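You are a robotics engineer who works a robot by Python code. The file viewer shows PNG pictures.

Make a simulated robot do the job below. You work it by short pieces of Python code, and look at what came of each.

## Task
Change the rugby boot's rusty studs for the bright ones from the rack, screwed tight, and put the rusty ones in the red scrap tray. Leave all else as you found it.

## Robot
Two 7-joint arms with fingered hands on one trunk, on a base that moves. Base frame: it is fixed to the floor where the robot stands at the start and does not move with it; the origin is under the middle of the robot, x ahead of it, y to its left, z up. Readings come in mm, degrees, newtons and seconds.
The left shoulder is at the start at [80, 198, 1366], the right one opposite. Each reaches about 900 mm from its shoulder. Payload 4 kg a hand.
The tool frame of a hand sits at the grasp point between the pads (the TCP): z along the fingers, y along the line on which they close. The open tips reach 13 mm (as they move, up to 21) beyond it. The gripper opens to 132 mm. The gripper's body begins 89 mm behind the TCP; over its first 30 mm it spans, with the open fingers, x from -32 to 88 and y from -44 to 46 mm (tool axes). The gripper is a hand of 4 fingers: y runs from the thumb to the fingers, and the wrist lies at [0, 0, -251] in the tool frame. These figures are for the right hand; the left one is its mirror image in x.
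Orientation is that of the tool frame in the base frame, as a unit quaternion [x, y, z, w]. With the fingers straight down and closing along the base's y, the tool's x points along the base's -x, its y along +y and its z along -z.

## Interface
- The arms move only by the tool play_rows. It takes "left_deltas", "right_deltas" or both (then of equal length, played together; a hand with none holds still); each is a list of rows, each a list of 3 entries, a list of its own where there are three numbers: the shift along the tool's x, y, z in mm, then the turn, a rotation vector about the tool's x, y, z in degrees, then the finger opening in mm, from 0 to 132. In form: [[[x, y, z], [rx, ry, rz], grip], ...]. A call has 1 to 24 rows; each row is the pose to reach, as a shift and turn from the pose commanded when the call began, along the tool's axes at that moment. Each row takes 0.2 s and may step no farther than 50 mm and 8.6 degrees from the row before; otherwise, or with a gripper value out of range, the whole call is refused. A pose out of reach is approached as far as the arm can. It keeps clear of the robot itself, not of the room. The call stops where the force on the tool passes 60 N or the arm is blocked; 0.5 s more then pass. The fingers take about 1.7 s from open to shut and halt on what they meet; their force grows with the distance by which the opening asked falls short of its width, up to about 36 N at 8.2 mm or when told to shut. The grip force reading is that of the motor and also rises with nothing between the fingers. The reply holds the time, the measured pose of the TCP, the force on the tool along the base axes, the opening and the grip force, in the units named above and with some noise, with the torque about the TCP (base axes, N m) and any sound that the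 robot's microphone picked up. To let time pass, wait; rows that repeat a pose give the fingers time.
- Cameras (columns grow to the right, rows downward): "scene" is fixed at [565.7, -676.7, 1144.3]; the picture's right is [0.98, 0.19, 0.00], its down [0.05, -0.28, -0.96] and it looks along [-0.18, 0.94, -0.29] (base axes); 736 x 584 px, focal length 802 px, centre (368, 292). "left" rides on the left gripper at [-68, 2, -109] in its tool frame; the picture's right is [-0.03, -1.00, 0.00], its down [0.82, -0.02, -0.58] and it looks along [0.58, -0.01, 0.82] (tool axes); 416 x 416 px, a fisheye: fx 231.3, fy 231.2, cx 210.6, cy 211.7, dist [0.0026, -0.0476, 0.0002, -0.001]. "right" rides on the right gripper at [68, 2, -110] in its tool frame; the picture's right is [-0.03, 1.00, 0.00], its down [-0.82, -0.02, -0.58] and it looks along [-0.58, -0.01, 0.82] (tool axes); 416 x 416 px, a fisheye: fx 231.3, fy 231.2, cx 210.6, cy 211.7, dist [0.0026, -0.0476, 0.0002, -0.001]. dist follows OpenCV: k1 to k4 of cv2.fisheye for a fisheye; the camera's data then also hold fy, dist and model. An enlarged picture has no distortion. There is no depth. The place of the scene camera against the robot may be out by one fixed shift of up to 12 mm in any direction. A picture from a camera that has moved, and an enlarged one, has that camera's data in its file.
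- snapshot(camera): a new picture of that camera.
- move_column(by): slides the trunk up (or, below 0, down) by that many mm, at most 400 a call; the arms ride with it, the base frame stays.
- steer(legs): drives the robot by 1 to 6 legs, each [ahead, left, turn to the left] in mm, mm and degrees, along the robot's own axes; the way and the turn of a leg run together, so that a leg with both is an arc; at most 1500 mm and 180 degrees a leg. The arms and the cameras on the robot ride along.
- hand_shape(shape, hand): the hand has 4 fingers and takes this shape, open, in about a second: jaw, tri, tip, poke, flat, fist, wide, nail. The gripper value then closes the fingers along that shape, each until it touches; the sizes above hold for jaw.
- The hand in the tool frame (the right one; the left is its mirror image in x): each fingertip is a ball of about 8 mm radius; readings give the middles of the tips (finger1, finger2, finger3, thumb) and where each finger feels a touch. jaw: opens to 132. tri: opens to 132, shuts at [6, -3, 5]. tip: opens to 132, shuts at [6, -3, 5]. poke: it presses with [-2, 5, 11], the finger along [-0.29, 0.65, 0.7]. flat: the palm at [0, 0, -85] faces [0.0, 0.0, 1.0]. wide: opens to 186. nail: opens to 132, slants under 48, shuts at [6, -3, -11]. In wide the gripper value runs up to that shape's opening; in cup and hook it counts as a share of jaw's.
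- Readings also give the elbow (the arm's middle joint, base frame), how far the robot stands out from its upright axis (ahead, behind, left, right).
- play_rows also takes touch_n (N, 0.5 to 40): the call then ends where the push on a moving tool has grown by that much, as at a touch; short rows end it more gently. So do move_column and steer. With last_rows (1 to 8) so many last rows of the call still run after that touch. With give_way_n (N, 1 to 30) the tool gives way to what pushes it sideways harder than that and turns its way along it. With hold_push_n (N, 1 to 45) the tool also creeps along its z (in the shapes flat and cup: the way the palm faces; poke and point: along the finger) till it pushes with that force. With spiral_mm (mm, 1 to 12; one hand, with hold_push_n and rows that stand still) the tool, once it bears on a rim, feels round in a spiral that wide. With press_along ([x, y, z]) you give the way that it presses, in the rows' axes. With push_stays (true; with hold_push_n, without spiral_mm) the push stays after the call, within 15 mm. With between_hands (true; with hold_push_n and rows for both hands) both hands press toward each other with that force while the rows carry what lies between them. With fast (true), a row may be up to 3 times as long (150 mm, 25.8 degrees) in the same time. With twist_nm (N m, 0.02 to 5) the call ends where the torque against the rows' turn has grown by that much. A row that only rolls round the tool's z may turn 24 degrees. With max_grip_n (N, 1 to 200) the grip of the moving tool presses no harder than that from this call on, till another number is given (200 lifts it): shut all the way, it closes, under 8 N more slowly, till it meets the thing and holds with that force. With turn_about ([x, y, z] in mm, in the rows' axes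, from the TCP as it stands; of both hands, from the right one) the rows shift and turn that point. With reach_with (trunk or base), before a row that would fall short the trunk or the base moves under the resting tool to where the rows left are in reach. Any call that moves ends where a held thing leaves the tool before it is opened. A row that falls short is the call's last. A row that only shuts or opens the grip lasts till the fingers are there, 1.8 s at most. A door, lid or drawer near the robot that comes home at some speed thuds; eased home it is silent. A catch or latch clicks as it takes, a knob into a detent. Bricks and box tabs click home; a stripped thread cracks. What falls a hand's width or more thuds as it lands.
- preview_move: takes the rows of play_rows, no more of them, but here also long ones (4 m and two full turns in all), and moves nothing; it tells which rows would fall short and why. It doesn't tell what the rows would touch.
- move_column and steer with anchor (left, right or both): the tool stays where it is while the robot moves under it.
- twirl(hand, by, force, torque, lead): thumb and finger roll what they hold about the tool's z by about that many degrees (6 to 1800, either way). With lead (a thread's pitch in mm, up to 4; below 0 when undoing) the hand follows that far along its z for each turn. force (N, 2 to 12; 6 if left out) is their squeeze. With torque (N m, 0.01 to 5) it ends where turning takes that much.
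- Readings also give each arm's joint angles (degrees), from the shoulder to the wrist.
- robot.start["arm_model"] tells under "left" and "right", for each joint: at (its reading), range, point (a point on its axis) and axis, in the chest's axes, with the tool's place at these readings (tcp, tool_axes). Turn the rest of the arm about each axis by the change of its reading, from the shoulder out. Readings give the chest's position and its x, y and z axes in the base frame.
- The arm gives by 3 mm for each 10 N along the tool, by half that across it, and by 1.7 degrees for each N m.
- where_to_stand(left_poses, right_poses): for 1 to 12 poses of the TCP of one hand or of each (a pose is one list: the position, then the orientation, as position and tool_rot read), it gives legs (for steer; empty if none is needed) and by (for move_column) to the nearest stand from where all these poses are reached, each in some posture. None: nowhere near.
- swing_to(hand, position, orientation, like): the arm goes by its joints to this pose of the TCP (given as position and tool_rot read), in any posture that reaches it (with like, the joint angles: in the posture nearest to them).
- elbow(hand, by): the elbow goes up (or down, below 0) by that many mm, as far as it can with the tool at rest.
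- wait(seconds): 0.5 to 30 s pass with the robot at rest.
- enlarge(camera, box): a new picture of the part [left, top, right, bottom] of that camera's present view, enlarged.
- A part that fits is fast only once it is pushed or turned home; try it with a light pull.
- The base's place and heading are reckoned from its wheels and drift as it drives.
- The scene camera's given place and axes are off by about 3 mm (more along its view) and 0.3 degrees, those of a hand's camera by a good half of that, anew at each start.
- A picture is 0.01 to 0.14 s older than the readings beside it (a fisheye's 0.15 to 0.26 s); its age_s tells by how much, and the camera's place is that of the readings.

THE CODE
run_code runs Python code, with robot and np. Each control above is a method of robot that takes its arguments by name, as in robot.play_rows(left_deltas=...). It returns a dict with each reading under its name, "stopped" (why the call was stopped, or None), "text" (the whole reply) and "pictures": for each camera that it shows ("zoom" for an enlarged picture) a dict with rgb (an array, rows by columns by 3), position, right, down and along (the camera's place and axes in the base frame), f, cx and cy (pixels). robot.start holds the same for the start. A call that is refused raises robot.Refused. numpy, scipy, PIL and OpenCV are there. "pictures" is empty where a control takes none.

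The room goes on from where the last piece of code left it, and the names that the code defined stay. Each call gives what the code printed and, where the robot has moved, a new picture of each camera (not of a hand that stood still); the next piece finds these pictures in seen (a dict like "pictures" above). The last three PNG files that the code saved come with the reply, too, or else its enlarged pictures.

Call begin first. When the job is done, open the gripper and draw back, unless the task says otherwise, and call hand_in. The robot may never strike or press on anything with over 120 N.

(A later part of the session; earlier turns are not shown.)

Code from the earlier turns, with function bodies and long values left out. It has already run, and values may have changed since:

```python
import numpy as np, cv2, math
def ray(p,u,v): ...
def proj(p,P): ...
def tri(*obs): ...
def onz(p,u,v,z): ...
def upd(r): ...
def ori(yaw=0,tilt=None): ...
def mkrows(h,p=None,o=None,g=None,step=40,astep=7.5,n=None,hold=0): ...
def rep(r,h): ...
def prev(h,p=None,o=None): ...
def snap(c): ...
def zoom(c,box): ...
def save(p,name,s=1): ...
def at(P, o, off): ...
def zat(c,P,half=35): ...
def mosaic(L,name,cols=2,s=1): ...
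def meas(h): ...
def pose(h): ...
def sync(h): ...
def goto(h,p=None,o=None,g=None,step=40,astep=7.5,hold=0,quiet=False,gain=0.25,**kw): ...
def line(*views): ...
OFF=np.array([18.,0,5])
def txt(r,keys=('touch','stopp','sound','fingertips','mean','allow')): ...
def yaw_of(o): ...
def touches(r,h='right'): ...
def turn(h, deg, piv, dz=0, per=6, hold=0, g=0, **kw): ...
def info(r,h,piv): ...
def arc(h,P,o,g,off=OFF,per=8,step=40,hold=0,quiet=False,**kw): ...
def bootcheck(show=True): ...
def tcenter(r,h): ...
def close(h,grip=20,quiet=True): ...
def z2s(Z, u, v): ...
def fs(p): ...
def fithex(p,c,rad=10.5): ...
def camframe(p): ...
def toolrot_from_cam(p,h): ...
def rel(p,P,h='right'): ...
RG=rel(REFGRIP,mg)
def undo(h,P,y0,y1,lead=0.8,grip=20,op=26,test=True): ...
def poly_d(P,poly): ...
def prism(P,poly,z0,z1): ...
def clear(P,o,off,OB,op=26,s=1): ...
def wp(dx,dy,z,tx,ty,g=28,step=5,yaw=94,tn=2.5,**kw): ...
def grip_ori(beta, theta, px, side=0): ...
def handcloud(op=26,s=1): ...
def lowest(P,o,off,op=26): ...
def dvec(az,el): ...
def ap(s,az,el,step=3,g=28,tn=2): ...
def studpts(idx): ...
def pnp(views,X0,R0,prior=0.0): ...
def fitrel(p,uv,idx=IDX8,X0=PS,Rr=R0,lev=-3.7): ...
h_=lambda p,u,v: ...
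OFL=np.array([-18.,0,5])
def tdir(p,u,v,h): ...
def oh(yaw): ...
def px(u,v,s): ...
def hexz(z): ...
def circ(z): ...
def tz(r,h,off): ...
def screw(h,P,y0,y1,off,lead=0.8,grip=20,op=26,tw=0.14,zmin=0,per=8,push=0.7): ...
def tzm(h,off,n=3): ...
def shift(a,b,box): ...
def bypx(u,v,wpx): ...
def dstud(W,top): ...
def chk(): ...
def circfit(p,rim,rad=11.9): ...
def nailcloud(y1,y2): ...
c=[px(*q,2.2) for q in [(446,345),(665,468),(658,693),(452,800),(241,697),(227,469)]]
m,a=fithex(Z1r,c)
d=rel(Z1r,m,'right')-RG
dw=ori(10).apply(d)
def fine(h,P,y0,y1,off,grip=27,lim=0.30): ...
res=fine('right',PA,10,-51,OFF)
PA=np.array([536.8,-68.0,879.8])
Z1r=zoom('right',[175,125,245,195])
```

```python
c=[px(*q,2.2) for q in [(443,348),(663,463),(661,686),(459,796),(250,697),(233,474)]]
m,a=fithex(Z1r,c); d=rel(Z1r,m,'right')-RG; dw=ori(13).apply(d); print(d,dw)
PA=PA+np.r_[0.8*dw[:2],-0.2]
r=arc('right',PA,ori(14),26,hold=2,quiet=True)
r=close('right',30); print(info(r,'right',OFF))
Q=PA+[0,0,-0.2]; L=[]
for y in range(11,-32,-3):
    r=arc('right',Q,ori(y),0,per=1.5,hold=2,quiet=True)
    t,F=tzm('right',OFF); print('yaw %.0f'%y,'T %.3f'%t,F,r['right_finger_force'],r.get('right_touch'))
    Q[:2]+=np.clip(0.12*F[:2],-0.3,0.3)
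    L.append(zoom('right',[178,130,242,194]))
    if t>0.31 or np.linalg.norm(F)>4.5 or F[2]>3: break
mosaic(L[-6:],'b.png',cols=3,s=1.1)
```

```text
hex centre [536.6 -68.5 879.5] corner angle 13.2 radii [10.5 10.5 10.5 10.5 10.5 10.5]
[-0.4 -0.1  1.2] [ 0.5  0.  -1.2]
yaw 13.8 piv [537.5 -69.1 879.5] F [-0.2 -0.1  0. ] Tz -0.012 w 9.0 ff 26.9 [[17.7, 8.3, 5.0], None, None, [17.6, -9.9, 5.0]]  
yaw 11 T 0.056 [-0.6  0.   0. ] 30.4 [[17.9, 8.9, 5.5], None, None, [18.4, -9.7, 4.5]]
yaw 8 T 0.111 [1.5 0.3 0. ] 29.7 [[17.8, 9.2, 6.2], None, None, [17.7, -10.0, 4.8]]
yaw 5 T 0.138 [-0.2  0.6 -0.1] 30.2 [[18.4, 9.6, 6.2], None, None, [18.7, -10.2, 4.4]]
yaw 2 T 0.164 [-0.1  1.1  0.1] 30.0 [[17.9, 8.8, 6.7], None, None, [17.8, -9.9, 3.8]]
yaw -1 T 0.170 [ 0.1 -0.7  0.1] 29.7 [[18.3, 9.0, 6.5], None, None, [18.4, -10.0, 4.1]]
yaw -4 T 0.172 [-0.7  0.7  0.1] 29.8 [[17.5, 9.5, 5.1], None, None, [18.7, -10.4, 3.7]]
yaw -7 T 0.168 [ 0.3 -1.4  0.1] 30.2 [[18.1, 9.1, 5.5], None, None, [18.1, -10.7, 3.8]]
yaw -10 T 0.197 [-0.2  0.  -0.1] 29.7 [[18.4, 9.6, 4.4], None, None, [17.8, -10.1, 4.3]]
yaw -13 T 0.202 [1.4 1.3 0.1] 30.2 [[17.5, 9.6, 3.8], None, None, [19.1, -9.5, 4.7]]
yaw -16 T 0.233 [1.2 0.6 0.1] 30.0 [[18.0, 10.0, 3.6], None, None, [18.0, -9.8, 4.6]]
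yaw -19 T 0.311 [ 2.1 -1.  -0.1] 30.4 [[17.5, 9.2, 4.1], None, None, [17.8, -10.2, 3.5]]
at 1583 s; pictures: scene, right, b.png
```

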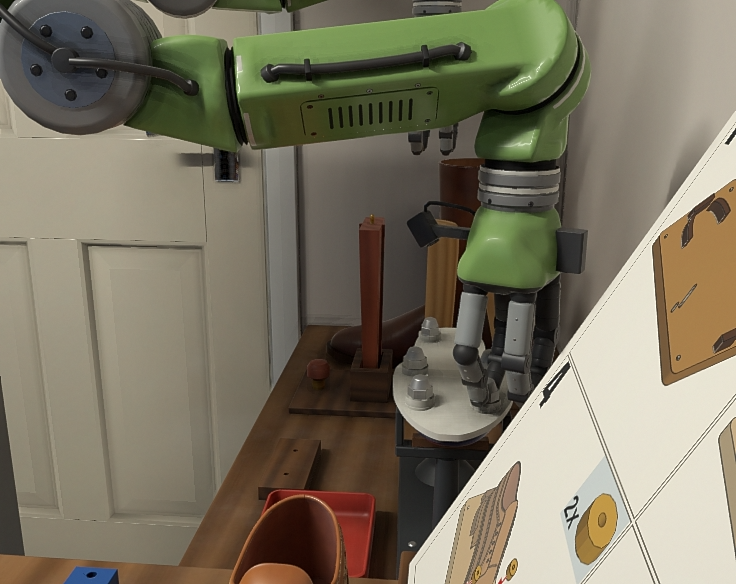

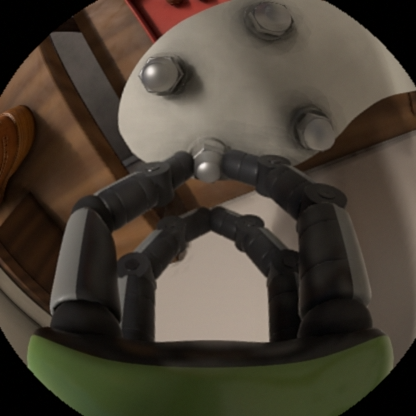

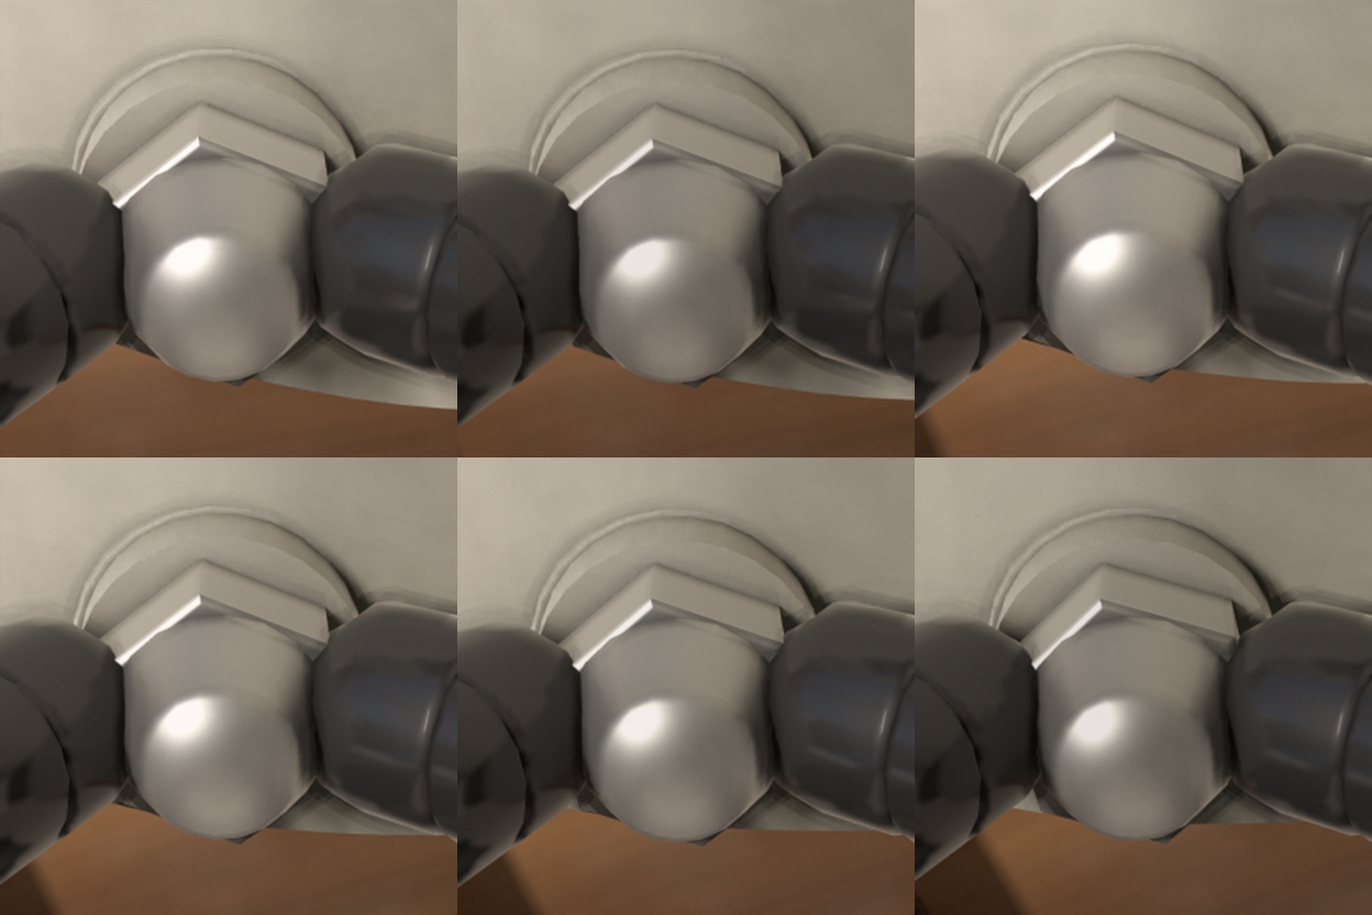

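```python
r=arc('right',Q,ori(-20.3),0,per=1.5,hold=2,quiet=True)
t,F=tzm('right',OFF); print('T %.3f'%t,F)
r=arc('right',Q,ori(-10),0,per=2,hold=2)
r=arc('right',None,None,28,hold=3)
Z1r=zoom('right',[175,125,245,195]); save(Z1r,'b.png',2.2)
r=arc('right',Q+[0,0,30],None,28,step=4,touch_n=5)
r=arc('right',Q+[0,0,95],None,28,step=12,hold=1)
bootcheck(False)
zs2=zoom('scene',[385,305,525,445]); save(zs2,'a.png',1.6)
```

```text
T 0.361 [ 0.4 -1.5 -0.1]
yaw -10.1 piv [537.7 -68.7 878.1] F [0.7 1.  0. ] Tz 0.090 w 9.7 ff 29.9 [[17.3, 9.6, 4.6], None, None, [19.5, -10.6, 4.3]]  
yaw -10.1 piv [537.9 -69.2 878.4] F [-0.1  0.2  0.1] Tz -0.006 w 28.0 ff 0.0 None  
yaw -10.1 piv [537.2 -67.6 909.7] F [ 0.   0.1 -0.2] Tz 0.012 w 27.8 ff 0.1 None  
yaw -10.1 piv [537.3 -65.6 974.4] F [-0.3 -0.3  0.2] Tz -0.006 w 27.8 ff 0.1 None  
[('frontb', -1.0, 0.0, 0.97), ('midn', -0.25, -0.25, 0.96), ('heelL', 0.25, 0.0, 0.98), ('toe', -1.0, 0.0, 1.0), ('stand', 0.0, 0.0, 0.99)] (1 px = 0.8 mm)
at 1594 s; pictures: scene, right, b.png, a.png
```

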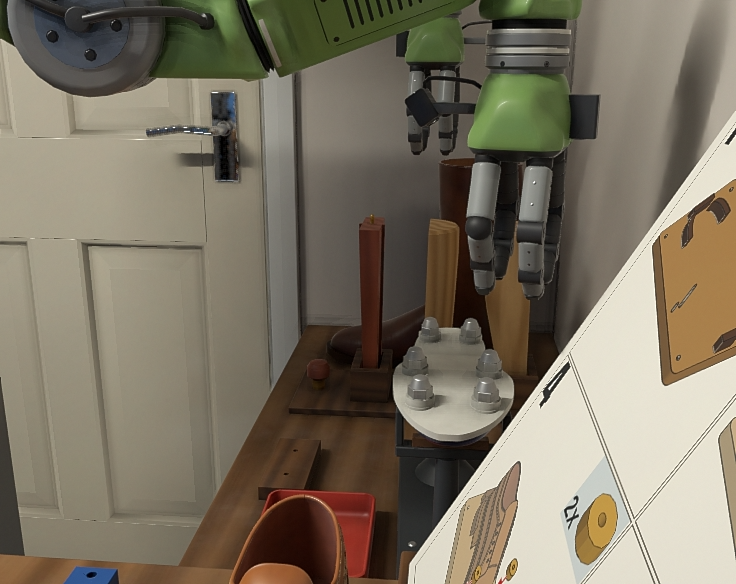

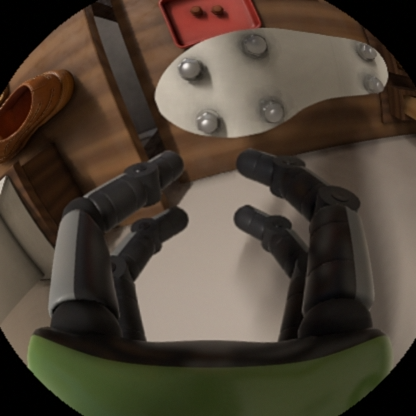

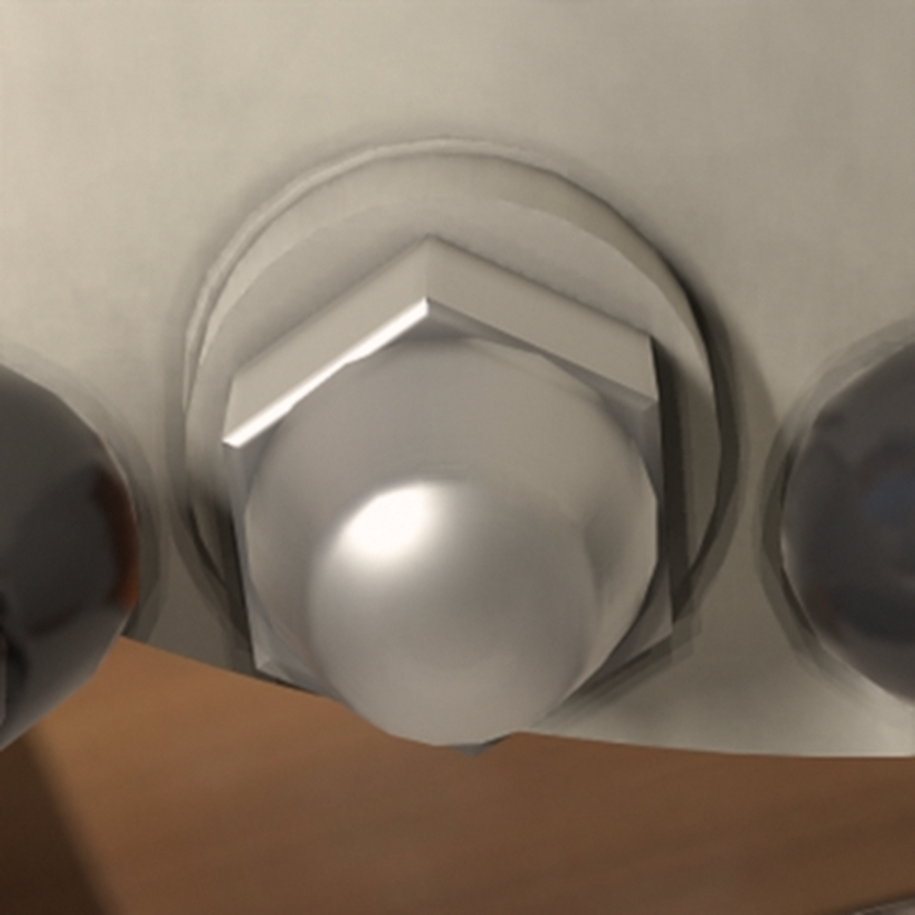

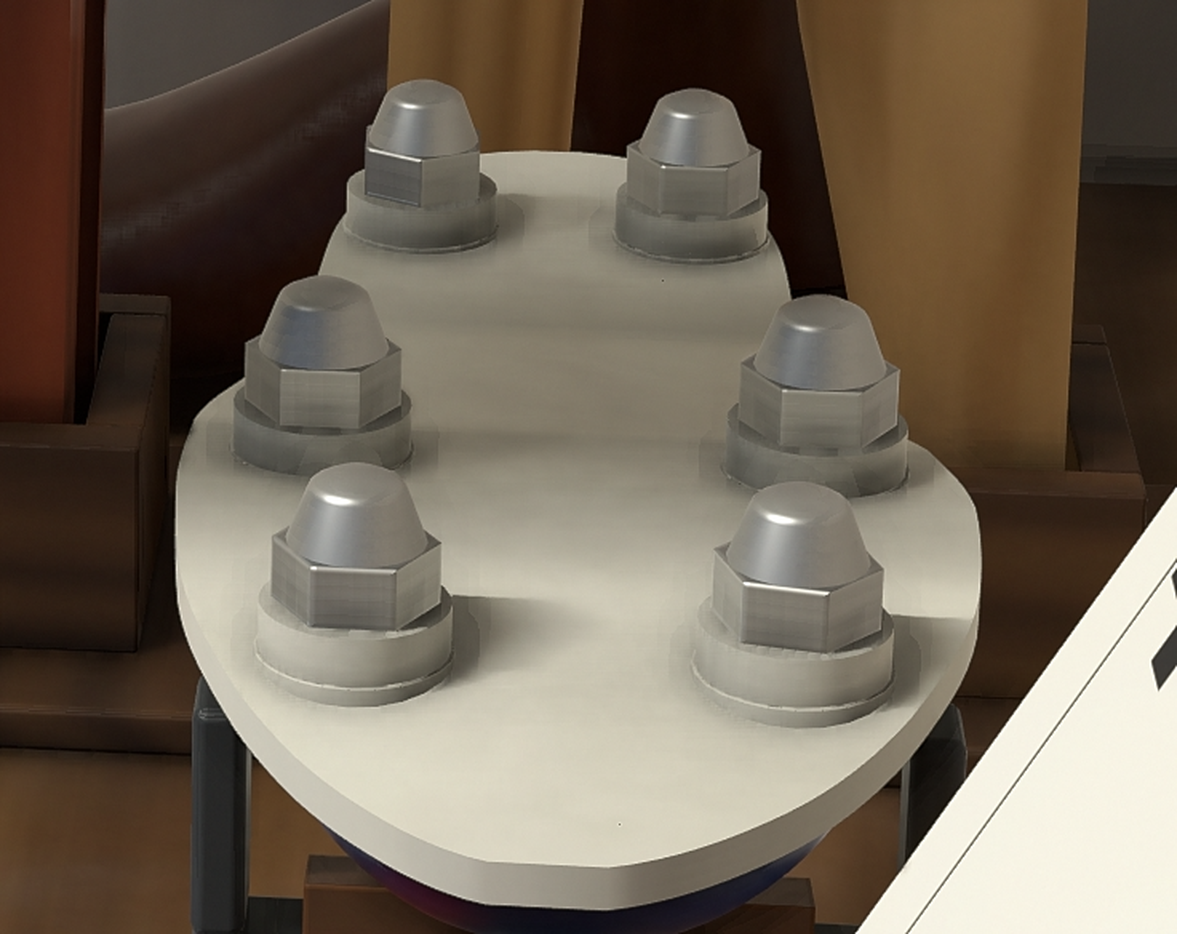

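```python
r=arc('right',[430,-110,1000],ori(0),60,step=20,hold=1,touch_n=8,max_grip_n=200)
r=arc('left',None,None,60,off=OFL,hold=2,max_grip_n=200)
s=snap('scene'); s0=robot.start['pictures']['scene']
mosaic([s0,s],'a.png')
w=snap('right'); u,v=proj(w,[377,-40,690]); save(zoom('right',[u-50,v-50,u+50,v+50]),'b.png',1.6)
mosaic([w,snap('left')],'c.png',s=1.7)
print(r['text'])
```

```text
yaw 0.1 piv [ 429.1 -109.2  998.9] F [-0.4 -0.7 -0.5] Tz 0.007 w 58.7 ff 0.0 None  
yaw -0.2 piv [ 459.9  346.5 1030. ] F [-0.1  0.1 -0.2] Tz 0.019 w 59.6 ff 0.0 None  
time_s: 1600.7
left_position: [441.9, 346.6, 1035.0]
left_tool_rot: [0.002, 1.0, -0.003, 0.0]
left_ft_force: [0.3, 0.0, -0.9]
left_mean force: [-0.1, 0.07, -0.18]
left_torque: [-0.04, 0.01, 0.02]
left_gripper_width: 59.6
left_finger_force: 0.0
left_shape: tip
left_fingertips: [[-17.8, 36.9, 5.3], [18.3, 37.7, 6.0], [18.0, -36.3, 4.6], [-18.0, -37.6, 4.0]]
left_joint angles: [22.5, -27.7, 90.0, 44.8, 51.6, -136.4, 118.7]
left_elbow: [159.6, 230.0, 1232.3]
right_position: [446.9, -109.2, 1003.9]
right_tool_rot: [-0.001, 1.0, 0.0, 0.002]
right_ft_force: [-0.5, -1.3, -0.5]
right_mean force: [0.2, 0.04, -0.04]
right_torque: [-0.01, -0.01, 0.0]
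right_gripper_width: 58.7
right_finger_force: 0.1
right_shape: tip
right_fingertips: [[18.2, 37.2, 4.9], [-17.7, 37.0, 5.1], [-18.0, -38.1, 4.9], [17.5, -38.8, 5.6]]
right_joint angles: [-13.5, -18.2, 57.9, 74.9, 116.5, 151.9, 39.9]
right_elbow: [161.6, -176.8, 1164.5]
left joints allow a turn about the tool's z of: [310.0, -50.0]
trunk travel left (down, up): [-836.0, 4.0]
robot x, y, heading: [-0.7, 0.5, -0.1]
stands out: [537.0, 275.0, 415.0, 279.0]
chest position: [1.9, -0.0, 1427.2]
chest axes: [[1.0, 0.0, -0.0017], [0.0, 1.0, -0.0005], [0.0017, 0.0005, 1.0]]
stops so far: 2
at 1601 s; pictures: scene, right, left, a.png, b.png, c.png
```

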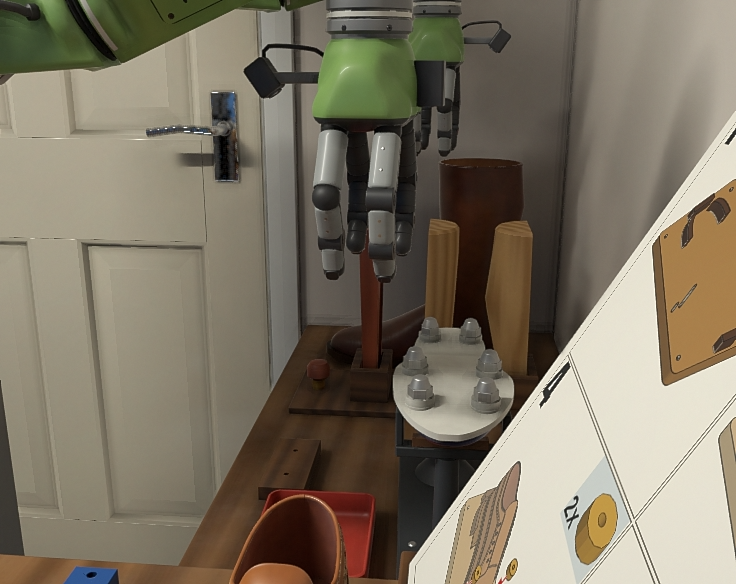

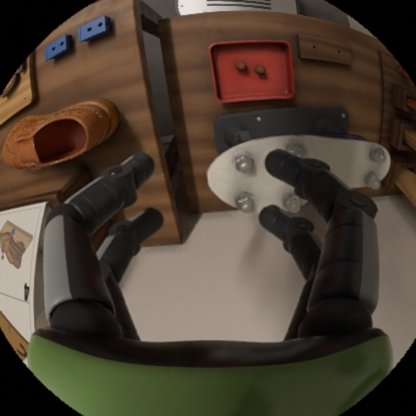

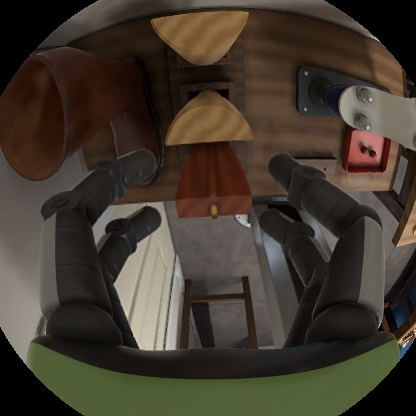

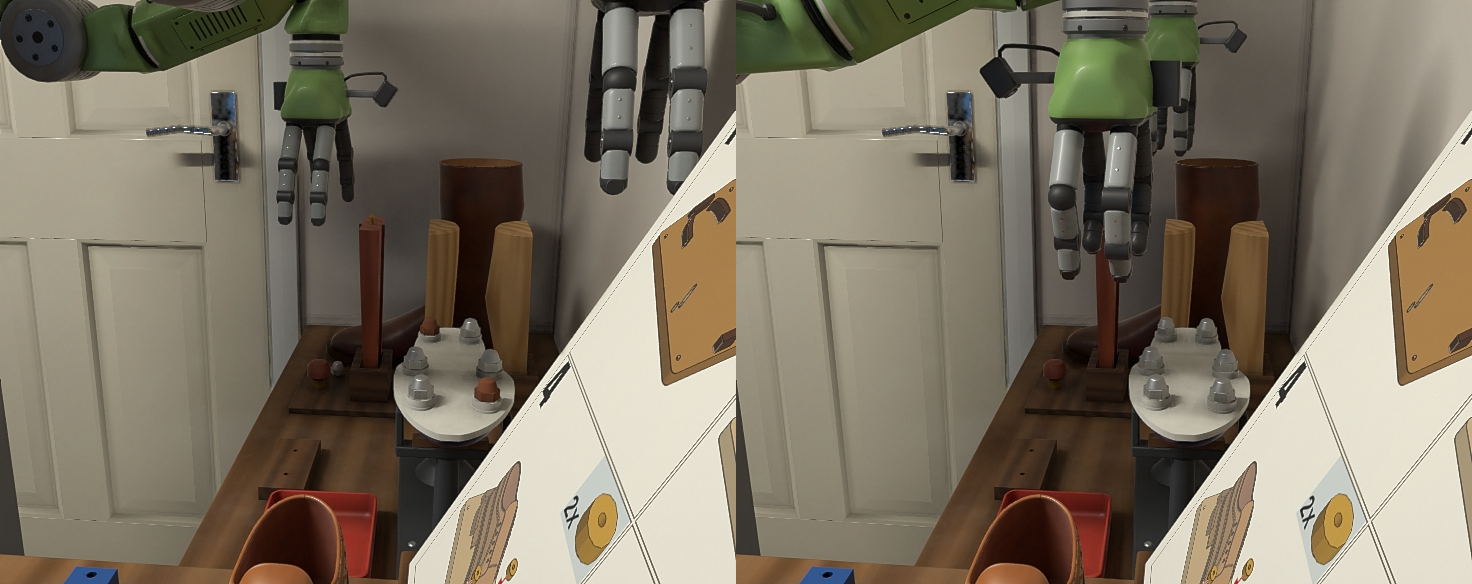

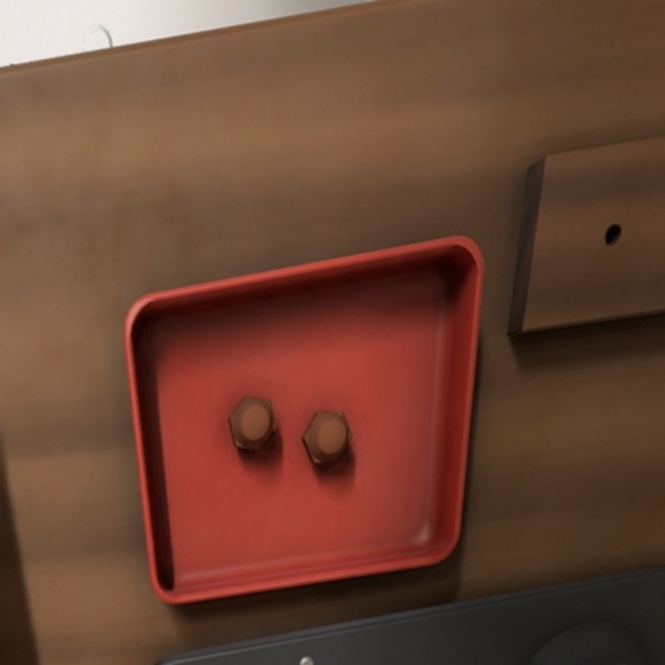

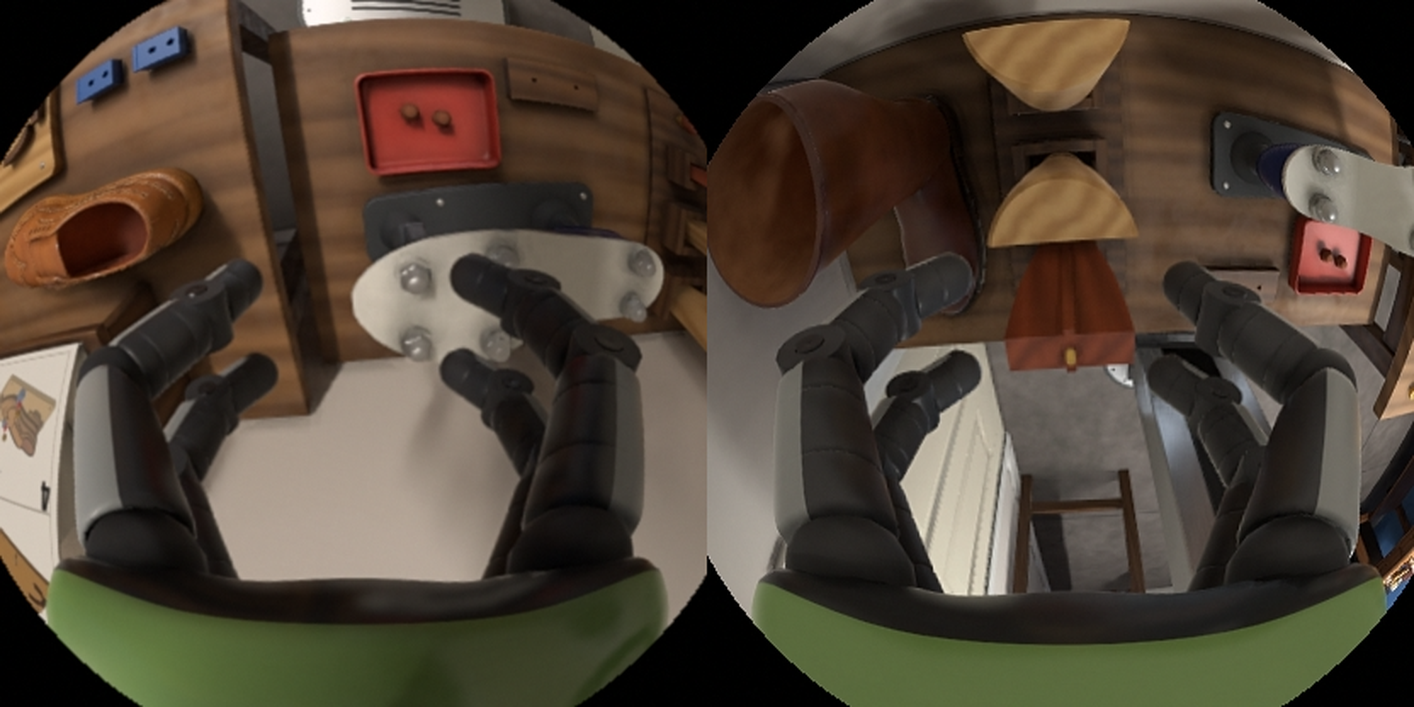

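Request:
hand_in()

```text
Handed in.
```

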